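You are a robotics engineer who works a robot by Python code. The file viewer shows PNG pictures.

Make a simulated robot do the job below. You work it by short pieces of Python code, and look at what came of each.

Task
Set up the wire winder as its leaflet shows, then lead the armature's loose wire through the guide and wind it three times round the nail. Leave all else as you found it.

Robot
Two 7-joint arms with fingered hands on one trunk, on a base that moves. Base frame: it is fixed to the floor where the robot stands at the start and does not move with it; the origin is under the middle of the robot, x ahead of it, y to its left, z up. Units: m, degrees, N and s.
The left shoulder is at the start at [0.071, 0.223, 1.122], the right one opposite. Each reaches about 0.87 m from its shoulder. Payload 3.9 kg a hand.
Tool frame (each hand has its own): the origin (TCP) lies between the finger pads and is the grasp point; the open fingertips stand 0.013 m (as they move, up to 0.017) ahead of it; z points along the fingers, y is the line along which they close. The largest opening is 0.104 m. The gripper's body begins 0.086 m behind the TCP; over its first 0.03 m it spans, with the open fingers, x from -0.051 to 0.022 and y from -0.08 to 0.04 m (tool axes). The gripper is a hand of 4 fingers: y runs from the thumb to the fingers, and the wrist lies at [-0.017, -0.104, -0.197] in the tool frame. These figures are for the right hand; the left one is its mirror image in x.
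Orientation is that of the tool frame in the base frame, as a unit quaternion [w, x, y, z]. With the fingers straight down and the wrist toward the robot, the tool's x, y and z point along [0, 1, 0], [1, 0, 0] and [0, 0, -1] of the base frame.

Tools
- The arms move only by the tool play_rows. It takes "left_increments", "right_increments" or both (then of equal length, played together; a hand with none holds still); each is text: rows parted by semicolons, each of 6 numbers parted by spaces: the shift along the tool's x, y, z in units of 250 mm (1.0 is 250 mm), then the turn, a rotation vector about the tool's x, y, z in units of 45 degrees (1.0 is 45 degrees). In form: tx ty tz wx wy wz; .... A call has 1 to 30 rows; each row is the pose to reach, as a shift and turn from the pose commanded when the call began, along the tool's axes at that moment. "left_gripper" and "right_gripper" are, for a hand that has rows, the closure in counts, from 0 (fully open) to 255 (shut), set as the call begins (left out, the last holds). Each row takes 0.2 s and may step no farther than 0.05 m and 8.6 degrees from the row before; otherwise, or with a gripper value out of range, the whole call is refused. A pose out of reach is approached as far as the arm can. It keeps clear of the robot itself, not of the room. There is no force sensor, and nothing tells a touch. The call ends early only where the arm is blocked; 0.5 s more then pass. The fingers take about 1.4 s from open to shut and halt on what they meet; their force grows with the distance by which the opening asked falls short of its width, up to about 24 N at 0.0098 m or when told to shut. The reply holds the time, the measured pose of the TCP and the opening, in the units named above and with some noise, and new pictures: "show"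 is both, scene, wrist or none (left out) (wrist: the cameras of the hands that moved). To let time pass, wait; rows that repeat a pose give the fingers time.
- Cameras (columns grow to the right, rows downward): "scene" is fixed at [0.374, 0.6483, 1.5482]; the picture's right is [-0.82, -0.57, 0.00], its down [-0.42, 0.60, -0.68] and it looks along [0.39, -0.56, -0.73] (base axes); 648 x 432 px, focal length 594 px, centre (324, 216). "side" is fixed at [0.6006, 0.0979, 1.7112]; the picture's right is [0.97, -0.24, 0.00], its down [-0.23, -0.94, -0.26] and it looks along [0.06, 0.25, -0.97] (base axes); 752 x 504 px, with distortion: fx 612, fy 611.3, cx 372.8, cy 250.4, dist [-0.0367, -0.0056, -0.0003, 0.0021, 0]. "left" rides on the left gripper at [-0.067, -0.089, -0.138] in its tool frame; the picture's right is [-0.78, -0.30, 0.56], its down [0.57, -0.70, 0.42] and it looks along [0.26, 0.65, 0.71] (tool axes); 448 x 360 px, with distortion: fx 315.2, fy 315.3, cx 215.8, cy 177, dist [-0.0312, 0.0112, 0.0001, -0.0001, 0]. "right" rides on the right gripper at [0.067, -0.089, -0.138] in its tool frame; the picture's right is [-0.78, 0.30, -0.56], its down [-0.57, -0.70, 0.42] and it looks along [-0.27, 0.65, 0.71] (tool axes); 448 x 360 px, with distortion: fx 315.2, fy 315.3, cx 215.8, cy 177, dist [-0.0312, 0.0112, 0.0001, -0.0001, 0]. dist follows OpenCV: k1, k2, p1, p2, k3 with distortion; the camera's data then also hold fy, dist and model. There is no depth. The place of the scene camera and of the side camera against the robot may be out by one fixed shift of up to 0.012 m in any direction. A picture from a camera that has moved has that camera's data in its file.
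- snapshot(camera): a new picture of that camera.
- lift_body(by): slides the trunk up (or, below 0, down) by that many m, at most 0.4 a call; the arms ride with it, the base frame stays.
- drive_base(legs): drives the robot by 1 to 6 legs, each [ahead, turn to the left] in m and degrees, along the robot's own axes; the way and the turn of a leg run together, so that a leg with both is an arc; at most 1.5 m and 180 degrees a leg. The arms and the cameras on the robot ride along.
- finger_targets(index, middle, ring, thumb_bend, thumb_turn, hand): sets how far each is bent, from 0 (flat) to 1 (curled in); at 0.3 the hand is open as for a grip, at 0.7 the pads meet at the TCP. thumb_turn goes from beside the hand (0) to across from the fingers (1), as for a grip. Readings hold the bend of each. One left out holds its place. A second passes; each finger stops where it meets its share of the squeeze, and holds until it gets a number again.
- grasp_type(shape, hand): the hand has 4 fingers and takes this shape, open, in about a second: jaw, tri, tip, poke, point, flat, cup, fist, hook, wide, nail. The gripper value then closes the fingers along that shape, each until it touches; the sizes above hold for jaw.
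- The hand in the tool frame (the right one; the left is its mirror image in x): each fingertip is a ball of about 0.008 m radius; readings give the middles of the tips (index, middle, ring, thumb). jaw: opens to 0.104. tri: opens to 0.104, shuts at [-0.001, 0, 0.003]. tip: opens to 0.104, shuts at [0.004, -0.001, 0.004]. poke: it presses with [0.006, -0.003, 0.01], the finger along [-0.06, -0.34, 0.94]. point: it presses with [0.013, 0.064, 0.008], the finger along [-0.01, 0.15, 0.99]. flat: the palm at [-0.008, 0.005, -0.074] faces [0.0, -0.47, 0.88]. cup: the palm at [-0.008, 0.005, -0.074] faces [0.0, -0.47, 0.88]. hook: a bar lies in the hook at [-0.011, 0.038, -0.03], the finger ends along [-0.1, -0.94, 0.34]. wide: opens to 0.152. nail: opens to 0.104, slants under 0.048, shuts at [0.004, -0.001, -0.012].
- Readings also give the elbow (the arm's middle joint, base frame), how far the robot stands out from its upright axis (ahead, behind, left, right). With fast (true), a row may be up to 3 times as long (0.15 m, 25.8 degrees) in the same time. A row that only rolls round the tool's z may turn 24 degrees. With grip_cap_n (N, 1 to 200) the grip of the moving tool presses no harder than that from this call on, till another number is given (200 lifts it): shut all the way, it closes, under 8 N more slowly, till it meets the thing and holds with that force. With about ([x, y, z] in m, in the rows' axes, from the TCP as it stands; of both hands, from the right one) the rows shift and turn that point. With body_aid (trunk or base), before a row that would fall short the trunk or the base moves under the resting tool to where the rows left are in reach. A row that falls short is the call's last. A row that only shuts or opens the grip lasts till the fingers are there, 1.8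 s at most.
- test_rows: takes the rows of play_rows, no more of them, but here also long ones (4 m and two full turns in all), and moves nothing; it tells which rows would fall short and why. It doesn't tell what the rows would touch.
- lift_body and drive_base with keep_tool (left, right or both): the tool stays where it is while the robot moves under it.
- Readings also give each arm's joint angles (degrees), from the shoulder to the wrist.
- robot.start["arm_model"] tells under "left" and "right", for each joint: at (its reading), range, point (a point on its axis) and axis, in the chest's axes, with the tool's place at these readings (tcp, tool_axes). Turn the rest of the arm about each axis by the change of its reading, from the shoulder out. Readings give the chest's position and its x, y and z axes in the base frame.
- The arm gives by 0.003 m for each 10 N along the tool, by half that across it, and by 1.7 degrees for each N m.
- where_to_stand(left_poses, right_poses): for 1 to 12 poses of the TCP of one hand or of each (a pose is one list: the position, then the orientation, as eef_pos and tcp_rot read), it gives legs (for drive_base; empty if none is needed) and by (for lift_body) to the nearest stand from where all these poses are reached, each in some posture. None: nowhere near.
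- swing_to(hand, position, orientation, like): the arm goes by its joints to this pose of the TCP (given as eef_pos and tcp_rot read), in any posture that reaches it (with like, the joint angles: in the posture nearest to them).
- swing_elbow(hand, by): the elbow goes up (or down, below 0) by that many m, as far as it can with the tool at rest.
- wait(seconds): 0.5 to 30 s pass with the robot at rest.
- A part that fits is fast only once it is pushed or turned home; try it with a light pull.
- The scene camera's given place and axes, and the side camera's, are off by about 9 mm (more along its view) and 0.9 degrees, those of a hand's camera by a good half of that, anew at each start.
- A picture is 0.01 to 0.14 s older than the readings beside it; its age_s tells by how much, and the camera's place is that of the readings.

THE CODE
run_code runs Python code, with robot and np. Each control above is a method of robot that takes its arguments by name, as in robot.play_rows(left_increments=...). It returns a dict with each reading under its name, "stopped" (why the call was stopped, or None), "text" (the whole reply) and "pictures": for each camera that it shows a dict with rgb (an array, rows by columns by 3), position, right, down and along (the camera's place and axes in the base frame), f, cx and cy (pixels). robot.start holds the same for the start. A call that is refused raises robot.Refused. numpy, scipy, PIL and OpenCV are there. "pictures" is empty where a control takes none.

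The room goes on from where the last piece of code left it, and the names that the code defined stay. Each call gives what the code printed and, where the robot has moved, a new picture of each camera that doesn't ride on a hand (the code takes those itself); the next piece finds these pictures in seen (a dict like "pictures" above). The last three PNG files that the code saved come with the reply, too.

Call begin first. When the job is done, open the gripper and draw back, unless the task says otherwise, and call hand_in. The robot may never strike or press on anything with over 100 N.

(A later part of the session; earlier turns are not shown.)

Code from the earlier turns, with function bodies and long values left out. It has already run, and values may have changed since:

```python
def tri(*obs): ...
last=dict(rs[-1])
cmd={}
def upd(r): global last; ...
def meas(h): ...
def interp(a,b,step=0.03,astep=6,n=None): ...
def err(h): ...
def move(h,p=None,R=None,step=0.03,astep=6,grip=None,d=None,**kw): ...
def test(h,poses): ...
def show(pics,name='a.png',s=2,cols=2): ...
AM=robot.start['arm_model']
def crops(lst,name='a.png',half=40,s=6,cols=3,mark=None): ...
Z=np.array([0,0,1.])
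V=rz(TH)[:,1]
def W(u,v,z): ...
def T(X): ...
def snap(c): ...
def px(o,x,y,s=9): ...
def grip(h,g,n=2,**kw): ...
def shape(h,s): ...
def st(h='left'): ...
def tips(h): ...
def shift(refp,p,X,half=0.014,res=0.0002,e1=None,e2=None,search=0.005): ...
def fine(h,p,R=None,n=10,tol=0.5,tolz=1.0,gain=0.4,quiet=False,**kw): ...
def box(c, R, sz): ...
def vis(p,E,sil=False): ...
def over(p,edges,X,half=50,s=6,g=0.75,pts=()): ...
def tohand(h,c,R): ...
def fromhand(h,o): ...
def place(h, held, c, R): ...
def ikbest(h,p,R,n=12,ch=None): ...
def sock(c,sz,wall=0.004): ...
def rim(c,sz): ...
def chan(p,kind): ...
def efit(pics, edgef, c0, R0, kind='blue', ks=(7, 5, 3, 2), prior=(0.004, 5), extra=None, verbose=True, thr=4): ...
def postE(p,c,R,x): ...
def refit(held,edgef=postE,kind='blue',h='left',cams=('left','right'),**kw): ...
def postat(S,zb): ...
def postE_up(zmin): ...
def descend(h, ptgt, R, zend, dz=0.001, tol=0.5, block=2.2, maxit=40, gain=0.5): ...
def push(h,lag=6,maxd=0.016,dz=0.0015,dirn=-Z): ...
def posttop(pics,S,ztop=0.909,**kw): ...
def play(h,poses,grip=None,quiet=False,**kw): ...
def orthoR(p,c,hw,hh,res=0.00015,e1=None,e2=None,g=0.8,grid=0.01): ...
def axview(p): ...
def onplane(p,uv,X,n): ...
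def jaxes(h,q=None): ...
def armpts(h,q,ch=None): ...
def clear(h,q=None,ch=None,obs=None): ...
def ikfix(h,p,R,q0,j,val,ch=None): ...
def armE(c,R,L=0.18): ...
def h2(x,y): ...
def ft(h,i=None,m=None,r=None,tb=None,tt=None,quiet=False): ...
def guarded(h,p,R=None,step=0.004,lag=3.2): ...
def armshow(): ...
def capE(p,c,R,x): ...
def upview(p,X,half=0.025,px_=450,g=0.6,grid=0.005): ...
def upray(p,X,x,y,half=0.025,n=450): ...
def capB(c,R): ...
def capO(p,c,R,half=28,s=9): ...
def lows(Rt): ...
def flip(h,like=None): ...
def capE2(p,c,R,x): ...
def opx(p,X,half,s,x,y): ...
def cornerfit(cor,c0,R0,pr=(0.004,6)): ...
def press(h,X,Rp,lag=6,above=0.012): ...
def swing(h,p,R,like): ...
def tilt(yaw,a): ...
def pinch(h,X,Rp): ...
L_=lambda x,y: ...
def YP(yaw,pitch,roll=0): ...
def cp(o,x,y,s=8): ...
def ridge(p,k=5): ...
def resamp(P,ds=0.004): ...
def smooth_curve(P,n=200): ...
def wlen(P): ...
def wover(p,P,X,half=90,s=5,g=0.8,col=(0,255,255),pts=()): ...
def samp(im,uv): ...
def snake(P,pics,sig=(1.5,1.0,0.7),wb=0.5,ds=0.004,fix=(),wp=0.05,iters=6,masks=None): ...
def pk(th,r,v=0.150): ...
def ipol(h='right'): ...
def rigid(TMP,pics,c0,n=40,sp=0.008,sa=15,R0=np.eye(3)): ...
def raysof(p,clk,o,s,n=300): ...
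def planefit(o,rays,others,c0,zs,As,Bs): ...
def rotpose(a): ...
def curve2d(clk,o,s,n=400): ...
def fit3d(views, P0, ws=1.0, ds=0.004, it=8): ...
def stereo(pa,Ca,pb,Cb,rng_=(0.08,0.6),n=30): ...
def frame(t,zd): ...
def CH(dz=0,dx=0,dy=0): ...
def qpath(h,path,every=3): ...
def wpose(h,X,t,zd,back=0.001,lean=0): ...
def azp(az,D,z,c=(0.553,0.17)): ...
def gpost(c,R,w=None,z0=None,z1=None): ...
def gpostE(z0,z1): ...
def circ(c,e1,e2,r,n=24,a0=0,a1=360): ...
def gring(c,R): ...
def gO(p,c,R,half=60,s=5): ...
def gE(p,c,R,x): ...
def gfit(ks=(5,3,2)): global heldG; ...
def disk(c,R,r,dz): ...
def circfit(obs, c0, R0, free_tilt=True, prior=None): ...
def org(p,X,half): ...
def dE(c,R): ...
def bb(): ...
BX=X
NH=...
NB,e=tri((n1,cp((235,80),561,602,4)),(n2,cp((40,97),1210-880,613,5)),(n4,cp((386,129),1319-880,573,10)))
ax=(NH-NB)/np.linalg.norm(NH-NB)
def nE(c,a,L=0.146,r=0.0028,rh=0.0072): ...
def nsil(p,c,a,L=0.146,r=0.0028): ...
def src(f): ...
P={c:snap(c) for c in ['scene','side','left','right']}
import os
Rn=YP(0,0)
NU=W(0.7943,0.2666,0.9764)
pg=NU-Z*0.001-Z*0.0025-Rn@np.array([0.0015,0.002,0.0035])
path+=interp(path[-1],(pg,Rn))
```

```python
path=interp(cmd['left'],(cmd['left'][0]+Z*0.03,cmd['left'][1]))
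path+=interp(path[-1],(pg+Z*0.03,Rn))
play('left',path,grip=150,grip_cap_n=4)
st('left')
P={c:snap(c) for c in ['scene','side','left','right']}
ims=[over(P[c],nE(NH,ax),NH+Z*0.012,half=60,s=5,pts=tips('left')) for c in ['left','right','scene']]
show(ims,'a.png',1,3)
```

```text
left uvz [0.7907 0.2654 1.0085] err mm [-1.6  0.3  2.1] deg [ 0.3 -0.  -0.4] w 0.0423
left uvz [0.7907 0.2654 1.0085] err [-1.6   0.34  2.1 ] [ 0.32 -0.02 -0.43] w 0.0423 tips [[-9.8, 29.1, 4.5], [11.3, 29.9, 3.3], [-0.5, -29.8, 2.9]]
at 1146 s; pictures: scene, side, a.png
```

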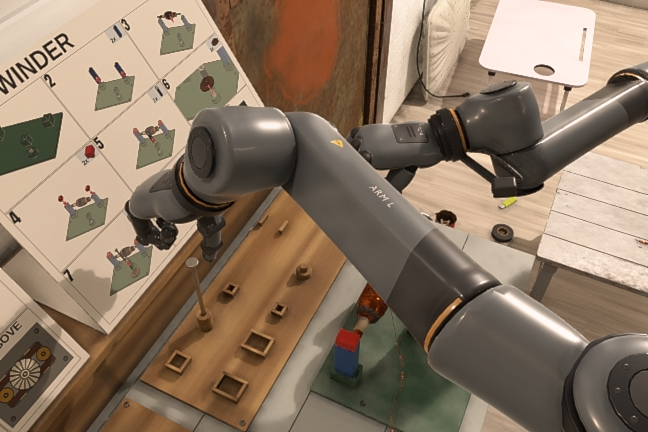

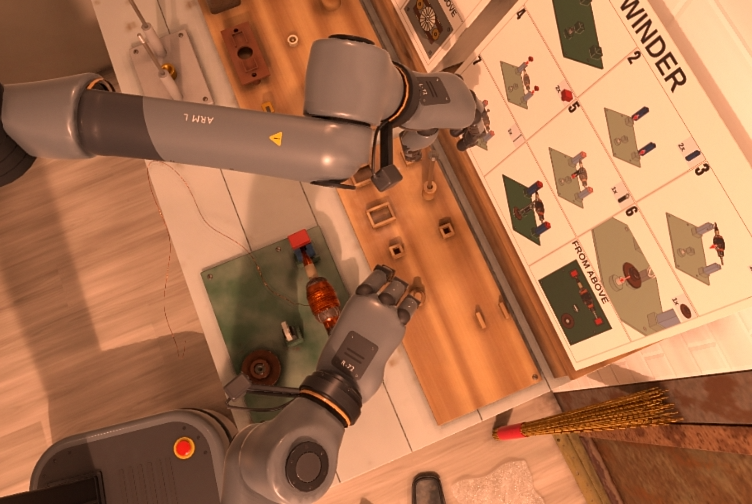

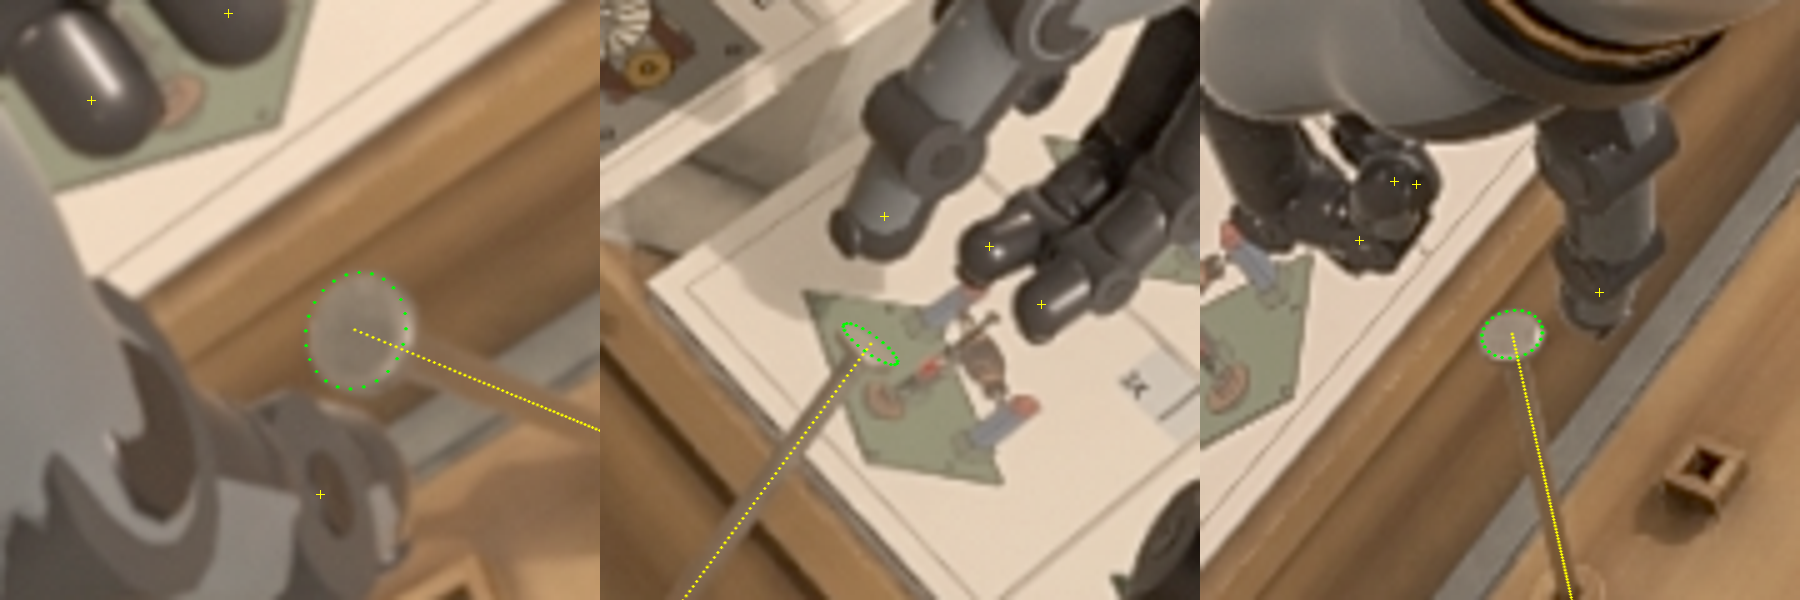

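```python
fine('left',pg,Rn,n=6,step=0.012)
print(grip('left',185,3,grip_cap_n=4))
fine('left',pg,Rn,n=4)
P={c:snap(c) for c in ['scene','left','right']}
print([T(t) for t in tips('left')])
ims=[over(P[c],nE(NH,ax),NH+Z*0.0,half=40,s=7,pts=tips('left')) for c in ['left','right','scene']]
show(ims,'a.png',1,3)
```

```text
left uvz [0.7924 0.2659 0.9767] off [0.1 0.8 0.3] [ 0.31 -0.19  0.05] w 0.0423 it 5
(0.0298, array([[-0.0094,  0.0227,  0.0039],
       [ 0.0105,  0.0222,  0.0041],
       [ 0.0293, -0.0072, -0.0547],
       [ 0.0001, -0.0221,  0.0017]]))
left uvz [0.7924 0.2655 0.977 ] off [0.1 0.4 0.6] [-0.19 -0.31  0.14] w 0.03 it 2
[array([0.8152, 0.2561, 0.9733]), array([0.8146, 0.276 , 0.973 ]), array([0.7849, 0.2949, 1.0316]), array([0.7692, 0.2653, 0.9744])]
at 1153 s; pictures: scene, side, a.png
```

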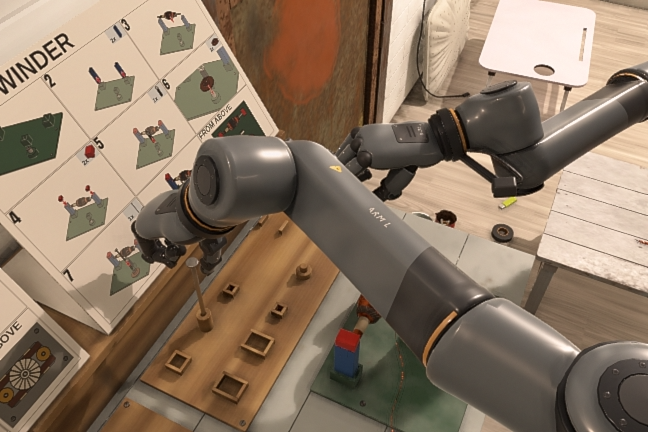

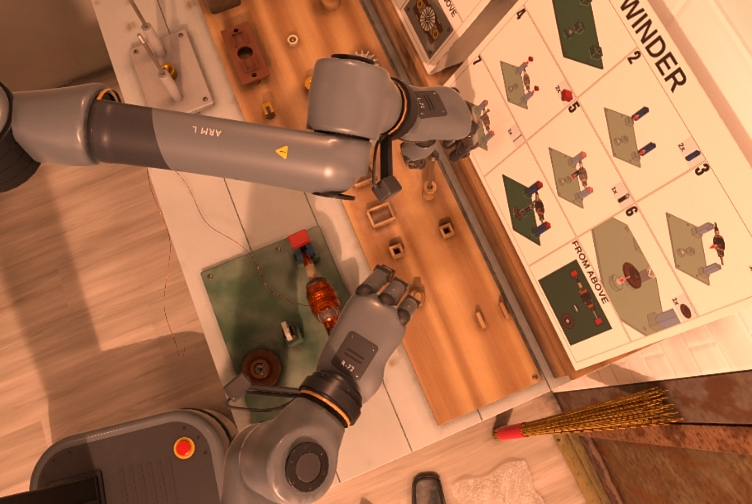

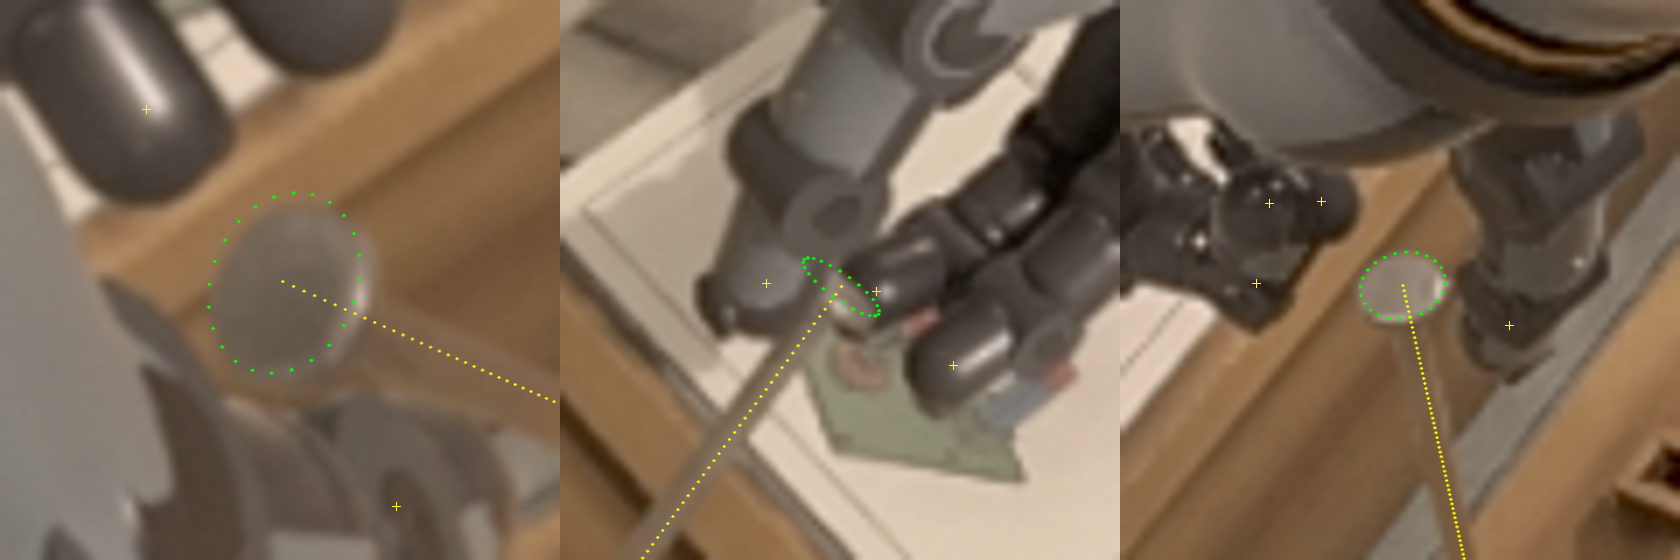

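```python
pg2=pg-Z*0.0018
fine('left',pg2,Rn,n=4)
print(grip('left',210,3,grip_cap_n=4))
print(grip('left',255,5,grip_cap_n=4))
st('left')
P={c:snap(c) for c in ['scene','left','right']}
print([T(t) for t in tips('left')])
ims=[over(P[c],nE(NU,Z),NU,half=40,s=7,pts=tips('left')) for c in ['left','right','scene']]
show(ims,'a.png',1,3)
```

```text
left uvz [0.7921 0.2652 0.9748] off [-0.2  0.1  0.2] [ 0.24 -0.1   0.14] w 0.03 it 3
(0.0171, array([[-0.008 ,  0.0174,  0.0051],
       [ 0.0113,  0.0172,  0.0031],
       [ 0.0293, -0.0072, -0.0547],
       [ 0.0008, -0.0182,  0.0036]]))
(0.0025, array([[-0.0066,  0.0042,  0.0036],
       [ 0.0113,  0.0107,  0.003 ],
       [ 0.0303, -0.006 , -0.0605],
       [ 0.0002, -0.0085,  0.0012]]))
left uvz [0.7917 0.265  0.9747] err [-0.35  0.75  2.02] [ 0.49 -0.25  0.11] w 0.0025 tips [[-6.6, 4.2, 3.6], [11.3, 10.7, 3.0], [0.2, -8.5, 1.2]]
[array([0.796 , 0.2584, 0.9711]), array([0.8024, 0.2763, 0.9718]), array([0.7856, 0.295 , 1.0353]), array([0.7832, 0.2652, 0.9735])]
at 1158 s; pictures: scene, side, a.png
```

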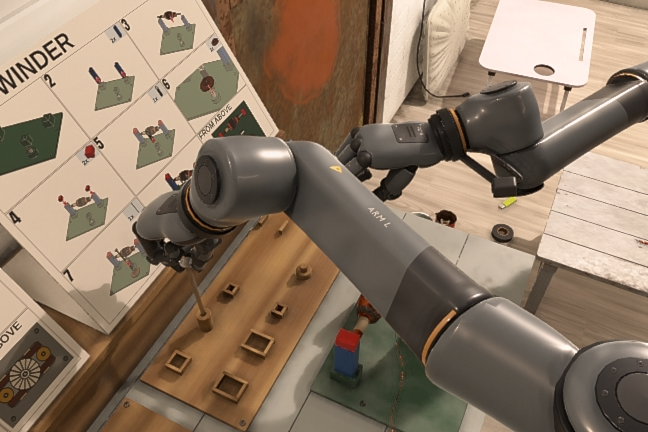

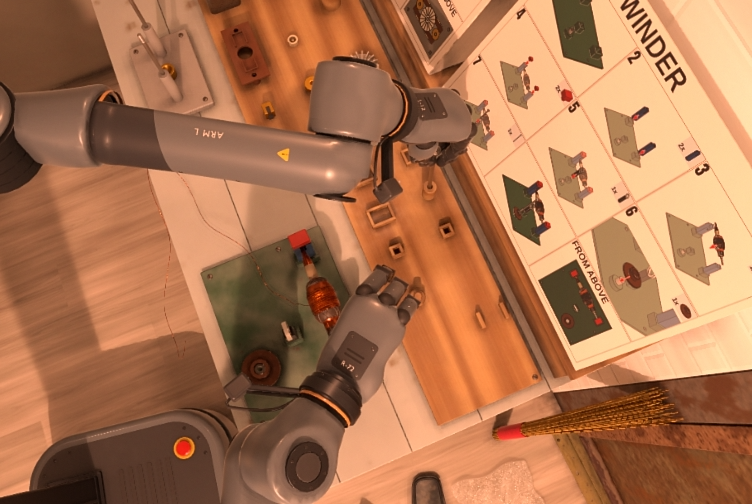

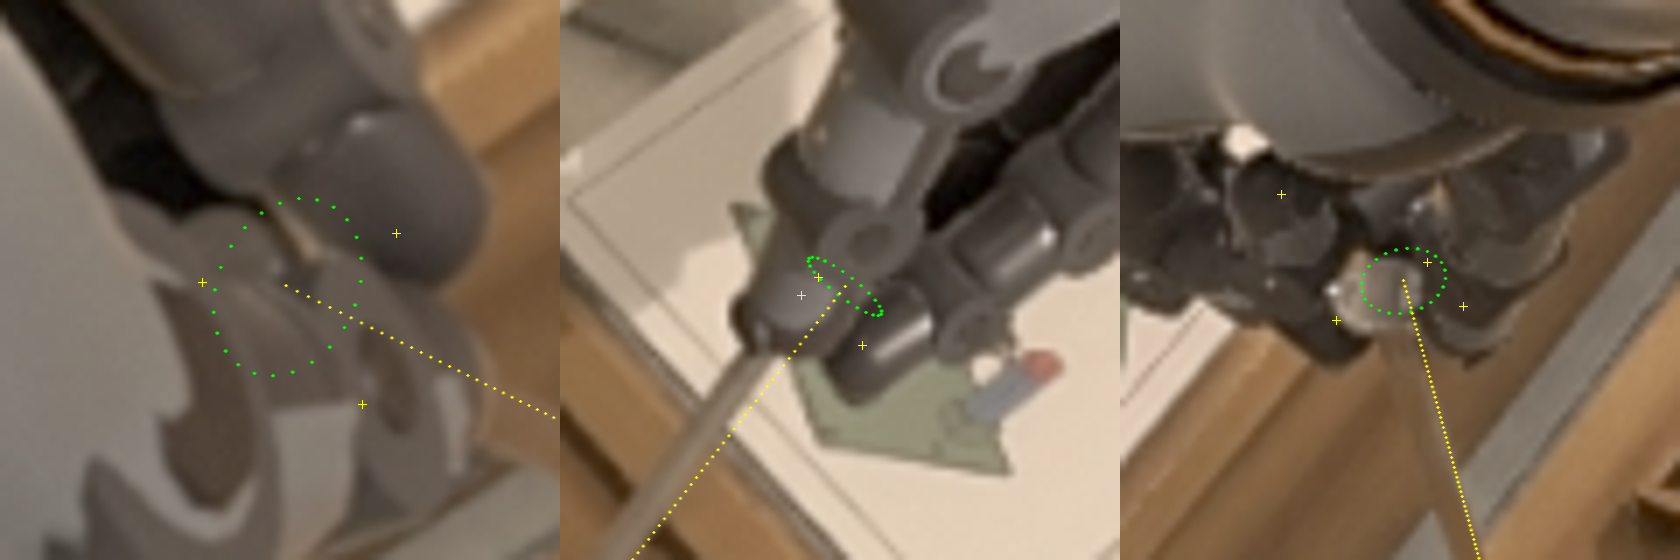

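```python
print(last['left_bend'])
def tp(h='left'): return (np.array(last[h+'_fingertips'])[[0,1,3]]*1000).round(1).tolist()
grip('left',195,4); print(tp(),last['left_bend'])
fine('left',pg2+V*0.0003,Rn,n=4)
P0={c:snap(c) for c in ['scene','left','right']}
for g in (212,222,232):
    grip('left',g,3,grip_cap_n=6); print(g,last['left_grip_width'],tp(),last['left_bend'])
P={c:snap(c) for c in ['scene','left','right']}
ims=[over(PP[c],nE(NU-Z*0.001,Z),NU,half=40,s=6,pts=tips('left') if PP is P else ()) for PP in (P0,P) for c in ['left','right','scene']]
show(ims,'a.png',1,3)
```

```text
[0.71, 0.68, 1.0, 0.68, 1.0]
[[-9.4, 18.4, 2.4], [10.9, 19.9, 4.2], [0.0, -21.4, 1.7]] [0.62, 0.61, 0.95, 0.6, 1.0]
left uvz [0.7909 0.2649 0.9739] off [-1.4 -0.5 -0.7] [ 0.16 -0.01  0.05] w 0.0262 it 3
212 0.0162 [[-8.7, 17.2, 4.2], [11.0, 16.6, 4.7], [-1.1, -16.9, 2.8]] [0.63, 0.63, 0.95, 0.64, 1.0]
222 0.0152 [[-7.3, 14.9, 3.4], [10.7, 15.5, 2.9], [-0.3, -15.3, 3.1]] [0.65, 0.65, 0.95, 0.65, 1.0]
232 0.0093 [[-8.4, 12.1, 3.4], [11.6, 12.0, 4.0], [-0.2, -12.1, 3.6]] [0.67, 0.67, 0.98, 0.67, 1.0]
at 1167 s; pictures: scene, side, a.png
```

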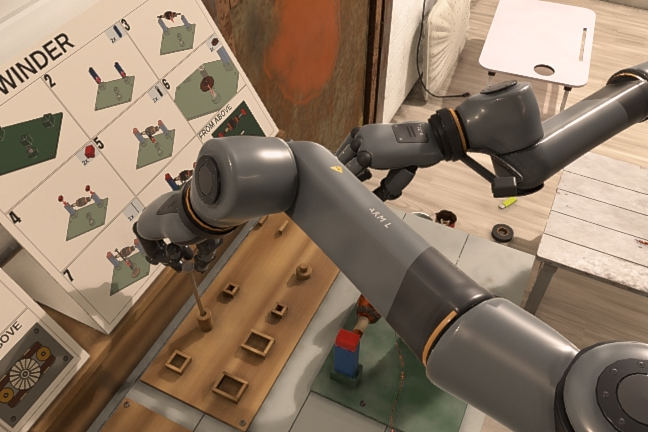

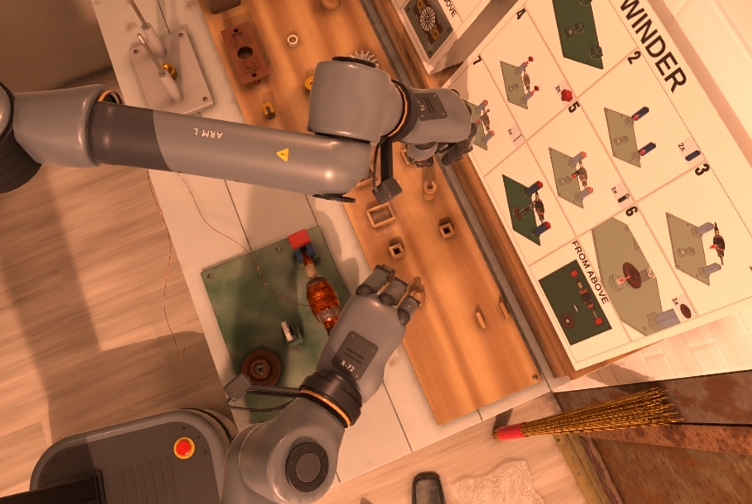

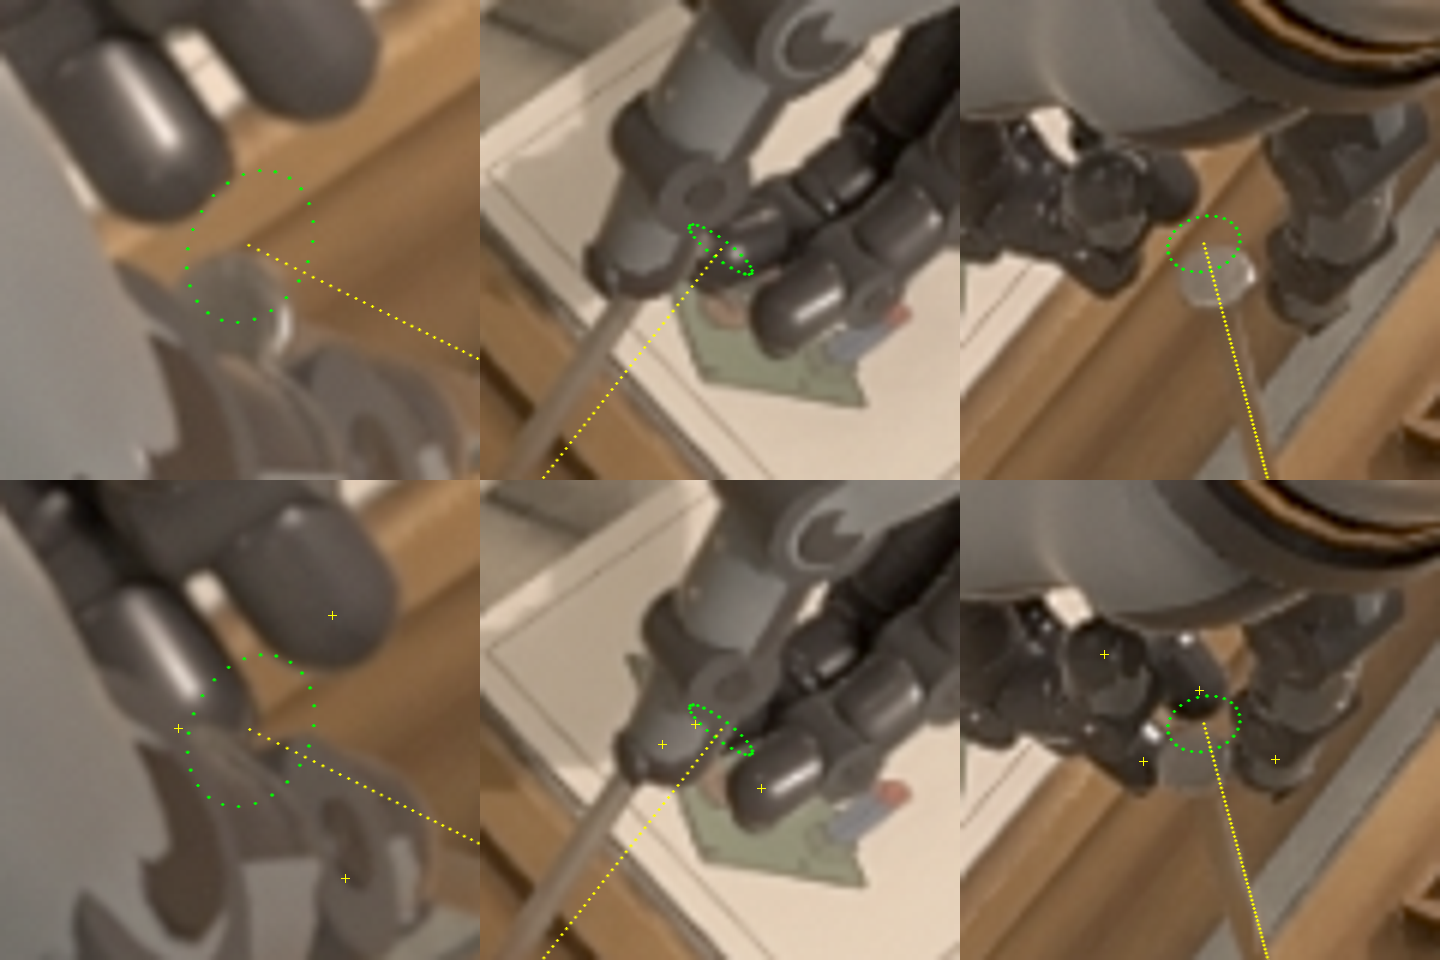

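```python
grip('left',150,4)
move('left',d=Z*0.012+V*0.004)
P={c:snap(c) for c in ['scene','left','right']}
crops([(P[c],NU) for c in ['left','right','scene']],'a.png',half=30,s=9)
```

```text
left uvz [0.7913 0.2699 0.9862] err mm [0.1 1.2 1.8] deg [ 0.5 -0.1  0. ] w 0.0424
crop origin 191 204; crop origin 133 116; crop origin 159 230;
at 1169 s; pictures: scene, side, a.png
```

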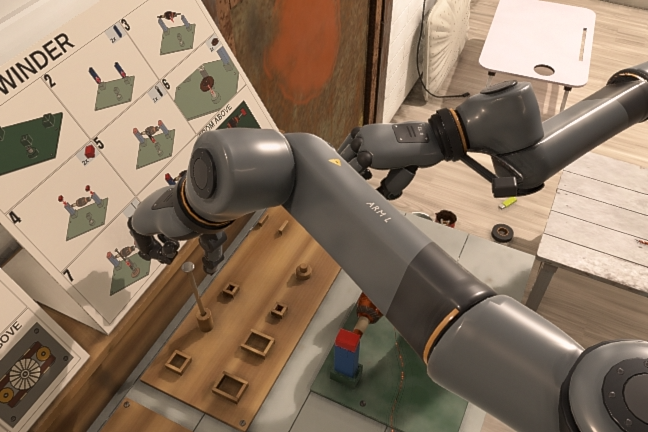

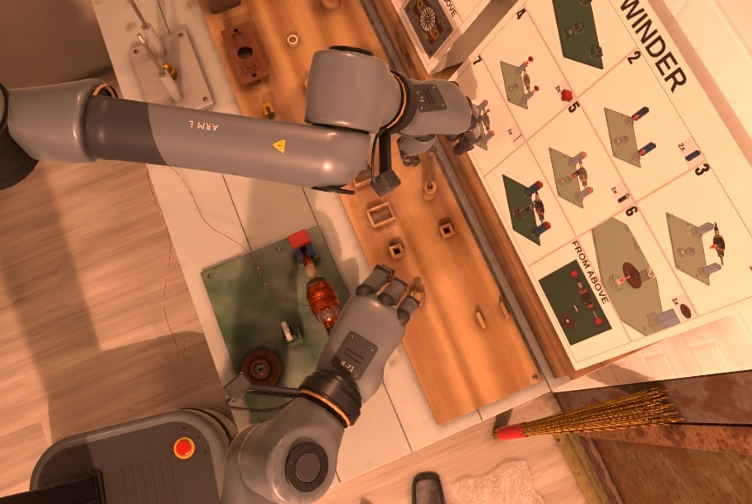

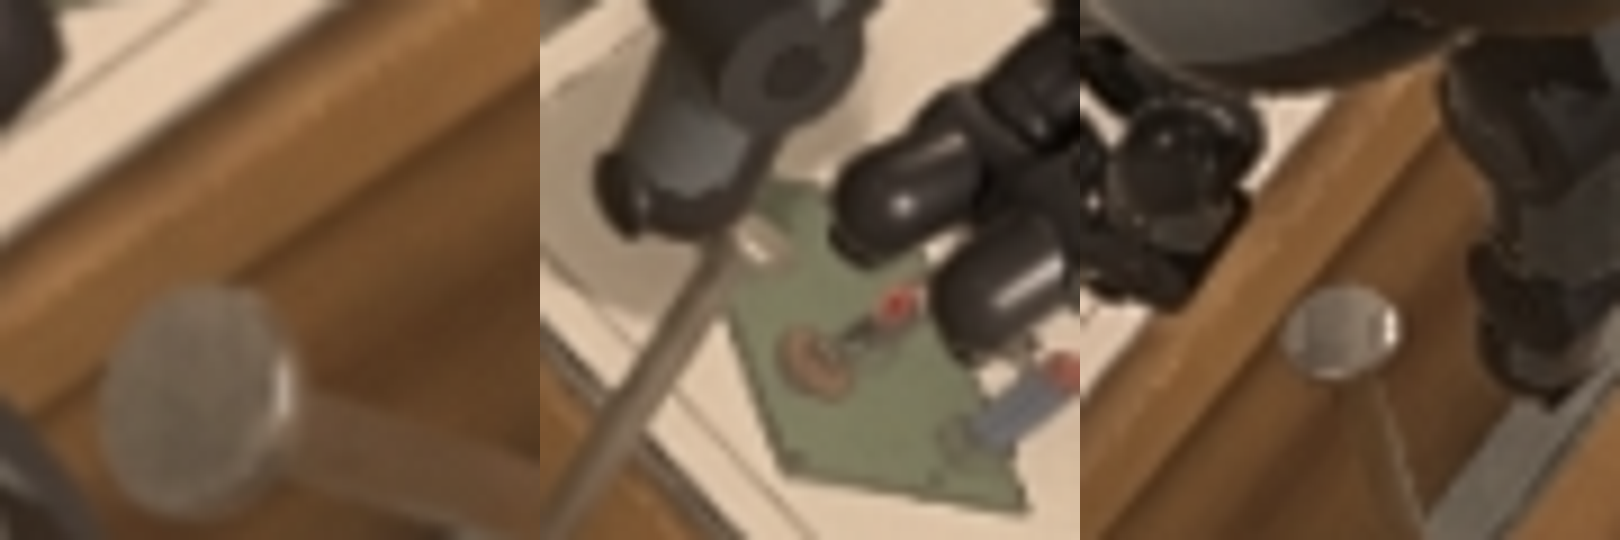

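```python
X,e=tri((P['left'],cp((191,204),202,402,9)),(P['scene'],cp((159,230),1343-1080,333,9)),(P['right'],cp((133,116),748-540,228,9)))
print(T(X),e)
X2,e=tri((P['left'],cp((191,204),202,402,9)),(P['scene'],cp((159,230),1343-1080,333,9))); print(T(X2),e)
HM=X
```

```text
[0.7902 0.2754 0.9751] [0.2, 0.1, 0.1]
[0.7902 0.2753 0.9751] [0.1, 0.0]
at 1169 s; pictures: none, as the robot has not moved
```

```python
pg3=W(0.7907,0.2729,0.9755)
fine('left',pg3,Rn,n=6,step=0.006)
grip('left',200,3)
fine('left',pg3,Rn,n=3)
for g in (214,226,236,246):
    grip('left',g,3,grip_cap_n=6); print(g,last['left_grip_width'],tp(),last['left_bend'])
st('left')
P={c:snap(c) for c in ['scene','left','right']}
pm,Rm=meas('left'); hc=pm+Rm@np.array([0.0016,0.0015,0.0005])
ims=[over(P[c],nE(hc,Z),hc,half=40,s=7,pts=tips('left')) for c in ['left','right','scene']]
show(ims,'a.png',1,3)
```

```text
left uvz [0.7906 0.2733 0.9753] off [-0.1  0.4 -0.2] [ 0.16 -0.01  0.14] w 0.0424 it 2
left uvz [0.7897 0.2739 0.9755] off [-1.  1.  0.] [ 0.25  0.06 -0.43] w 0.0227 it 2
214 0.0181 [[-7.7, 15.5, 3.4], [10.7, 16.1, 3.9], [0.5, -15.6, 3.2]] [0.64, 0.64, 0.95, 0.63, 1.0]
226 0.0119 [[-9.1, 11.4, 3.0], [11.3, 13.3, 3.8], [-0.1, -12.0, 1.9]] [0.68, 0.66, 1.0, 0.66, 1.0]
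236 0.0096 [[-8.8, 11.6, 4.1], [11.3, 13.3, 3.8], [-0.4, -10.5, 2.4]] [0.67, 0.66, 1.0, 0.66, 1.0]
246 0.0099 [[-8.0, 11.8, 3.0], [11.1, 11.8, 4.1], [-0.1, -11.8, 2.2]] [0.68, 0.67, 1.0, 0.67, 1.0]
left uvz [0.7899 0.2736 0.9754] err [-0.63  0.9   2.34] [ 0.44  0.05 -0.34] w 0.0099 tips [[-8.0, 11.8, 3.0], [11.1, 11.8, 4.1], [-0.1, -11.8, 2.2]]
at 1180 s; pictures: scene, side, a.png
```

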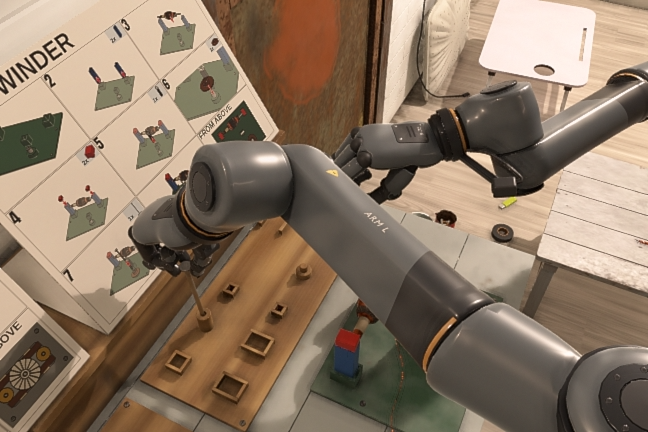

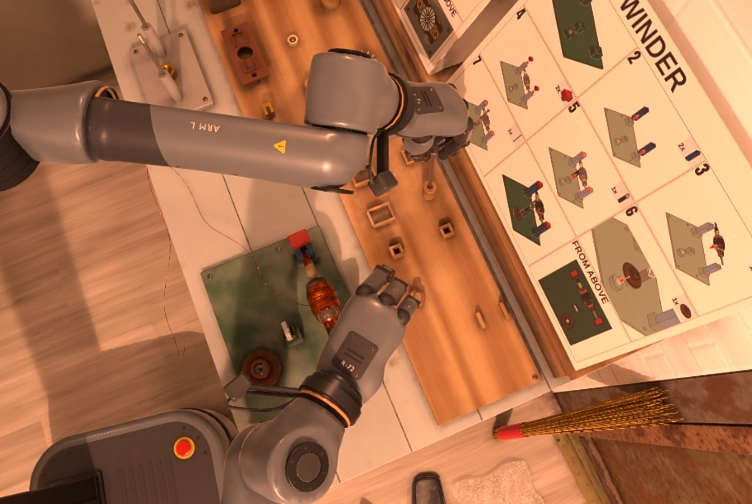

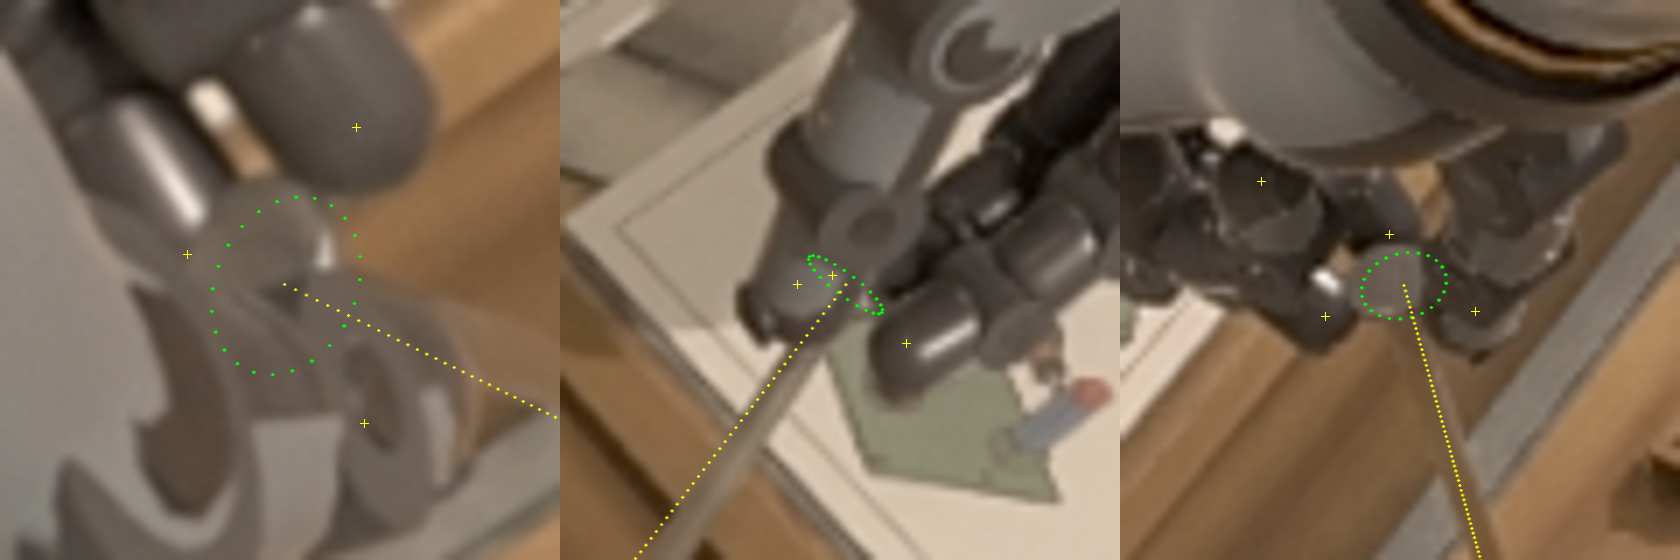

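```python
move('left',d=Z*0.015+V*0.0007,step=0.004); print(tp(),last['left_grip_width'])
P1=snap('right')
move('left',d=Z*0.035+V*0.001,step=0.006); print(tp(),last['left_grip_width'])
P={c:snap(c) for c in ['scene','left','right']}
show([P1,P['right'],P['left']],'a.png',1.4,3)
```

```text
left uvz [0.7907 0.2738 0.9902] err mm [0.2 0.4 2.1] deg [ 0.4  0.  -0.3] w 0.0099
[[-8.0, 11.8, 3.0], [11.1, 11.8, 4.1], [-0.1, -11.8, 2.2]] 0.0099
left uvz [0.7893 0.2748 1.0253] err mm [-1.2  0.4  2.2] deg [ 0.3 -0.2 -0.3] w 0.01
[[-8.0, 11.8, 3.0], [11.5, 11.3, 3.3], [-0.3, -11.1, 2.2]] 0.01
at 1182 s; pictures: scene, side, a.png
```

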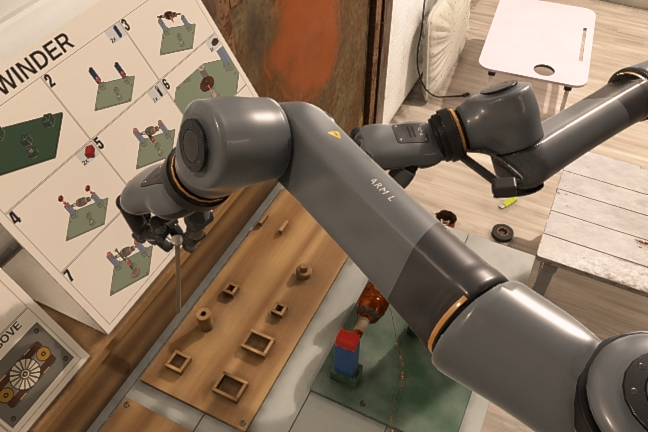

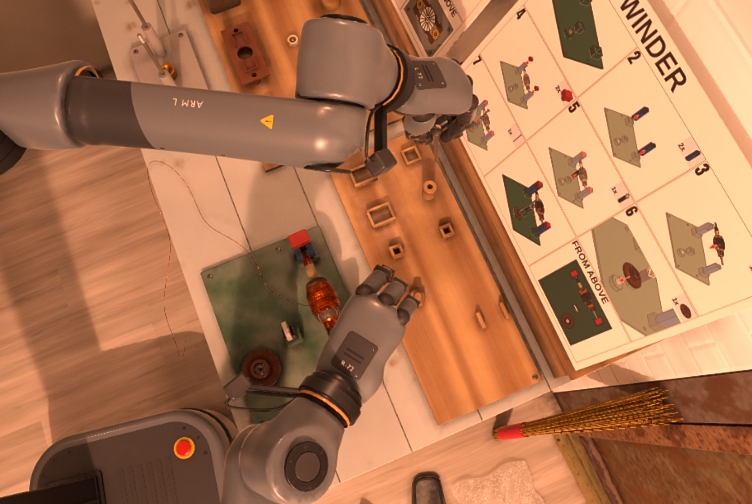

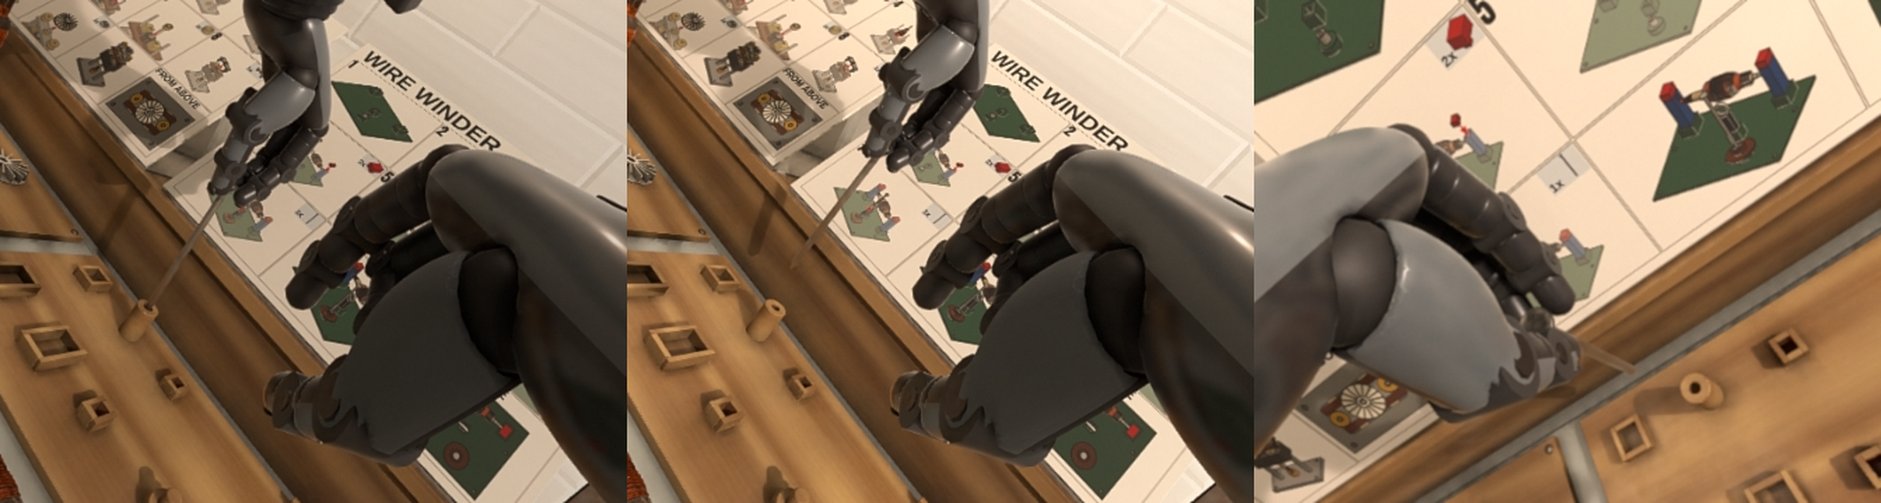

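```python
crops([(P['left'],(255,255)),(P['right'],(130,175)),(P['scene'],(181,295))],'a.png',half=36,s=8)
```

```text
crop origin 219 219; crop origin 94 139; crop origin 145 259;
at 1182 s; pictures: a.png
```

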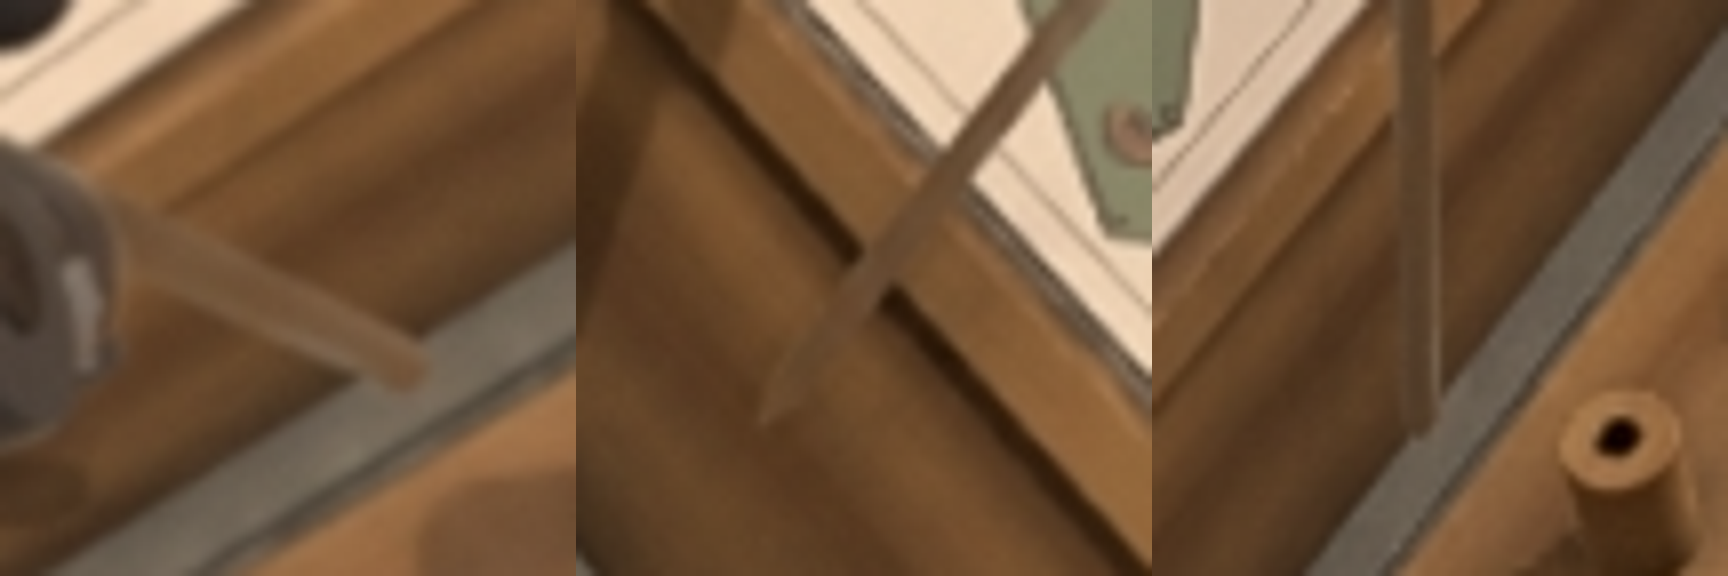

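```python
X,e=tri((P['right'],cp((94,139),762-576,425,8)),(P['scene'],cp((145,259),1424-1152,443,8)),(P['left'],cp((219,219),424,381,8)))
pm,Rm=meas('left'); tipH=Rm.T@(X-pm); hcH=np.array([0.0016,0.0025,0.0])
print(T(X),e,tipH, np.linalg.norm(tipH-hcH), np.degrees(np.arctan2(tipH[0]-hcH[0],tipH[2])),np.degrees(np.arctan2(tipH[1]-hcH[1],tipH[2])))
hc=pm+Rm@hcH; a=(hc-X)/np.linalg.norm(hc-X)
ims=[over(P[c],[nsil(P[c],hc,a,L=0.135)],(hc+X)/2,half=70,s=4,pts=[X]) for c in ['left','right','scene']]
show(ims,'a.png',1,3)
```

```text
[0.8147 0.2922 0.8825] [0.9, 2.1, 2.3] [0.0172 0.0248 0.143 ] 0.14552913116060073 6.238621970270519 8.874921359396243
at 1182 s; pictures: a.png
```

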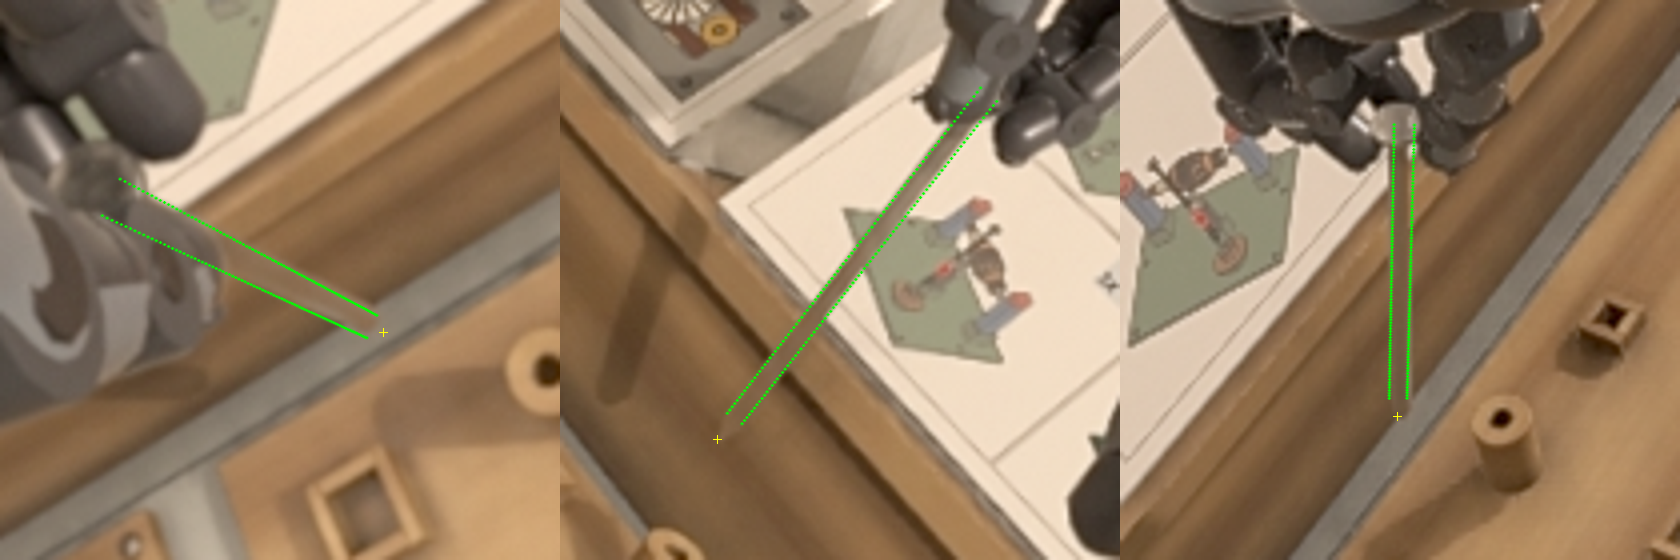

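```python
upd(robot.wait(seconds=2)); print(tp())
P={c:snap(c) for c in ['scene','left','right']}
pm,Rm=meas('left'); X=pm+Rm@tipH; hc=pm+Rm@hcH; a=(hc-X)/np.linalg.norm(hc-X)
ims=[over(P[c],[nsil(P[c],hc,a,L=0.135)],(hc+X)/2,half=70,s=4,pts=[X]) for c in ['left','right','scene']]
show(ims,'a.png',1,3)
```

```text
[[-8.4, 11.1, 2.9], [10.6, 11.7, 4.7], [0.1, -9.8, 2.0]]
at 1184 s; pictures: scene, side, a.png
```

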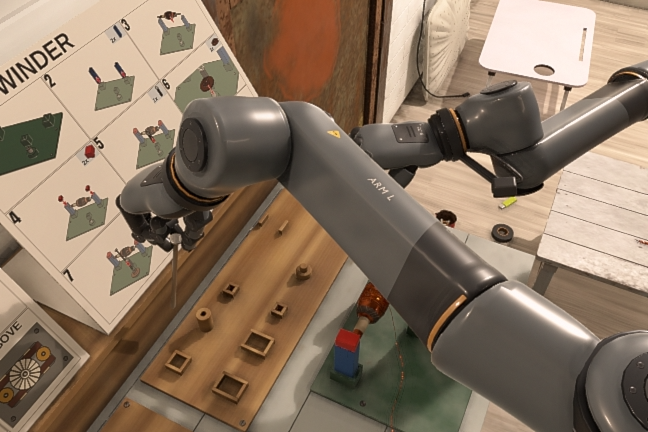

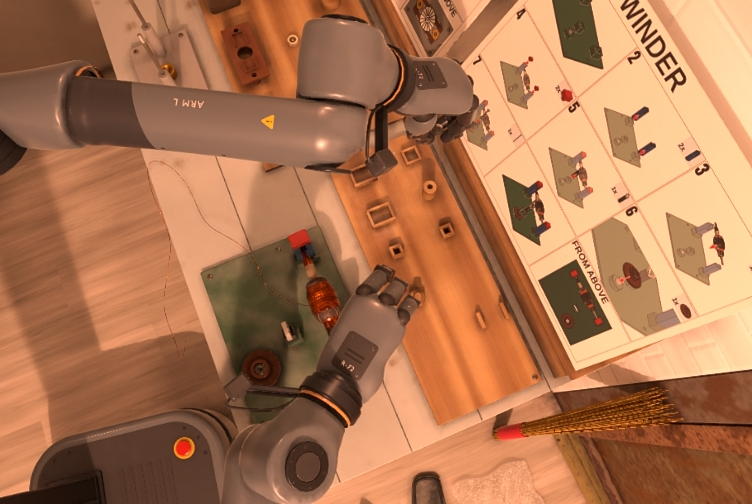

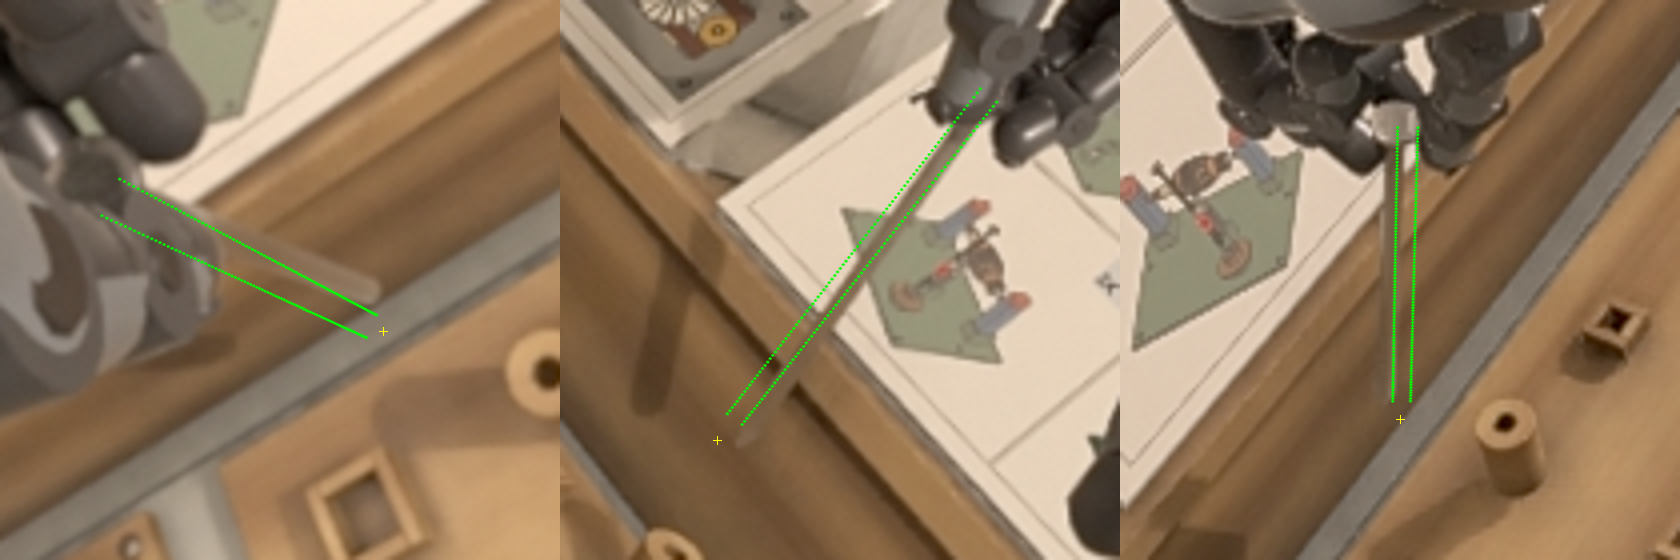

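```python
Pa=snap('left'); t0=last['t']
play('left',[cmd['left']]*2,quiet=True,grip_cap_n=2); print(tp(),last['t'])
Pb=snap('left')
upd(robot.wait(seconds=1.5)); print(tp(),last['t'])
Pc=snap('left')
crops([(p,(245,235)) for p in (P['left'],Pa,Pb,Pc)],'a.png',half=55,s=4,cols=4)
```

```text
[[-8.4, 11.1, 2.9], [10.6, 11.7, 4.7], [0.0, -10.3, 2.7]] 1184.9
[[-7.3, 12.3, 4.1], [10.6, 11.7, 4.7], [0.0, -10.3, 2.7]] 1186.4
crop origin 190 180; crop origin 190 180; crop origin 190 180; crop origin 190 180;
at 1186 s; pictures: scene, side, a.png
```

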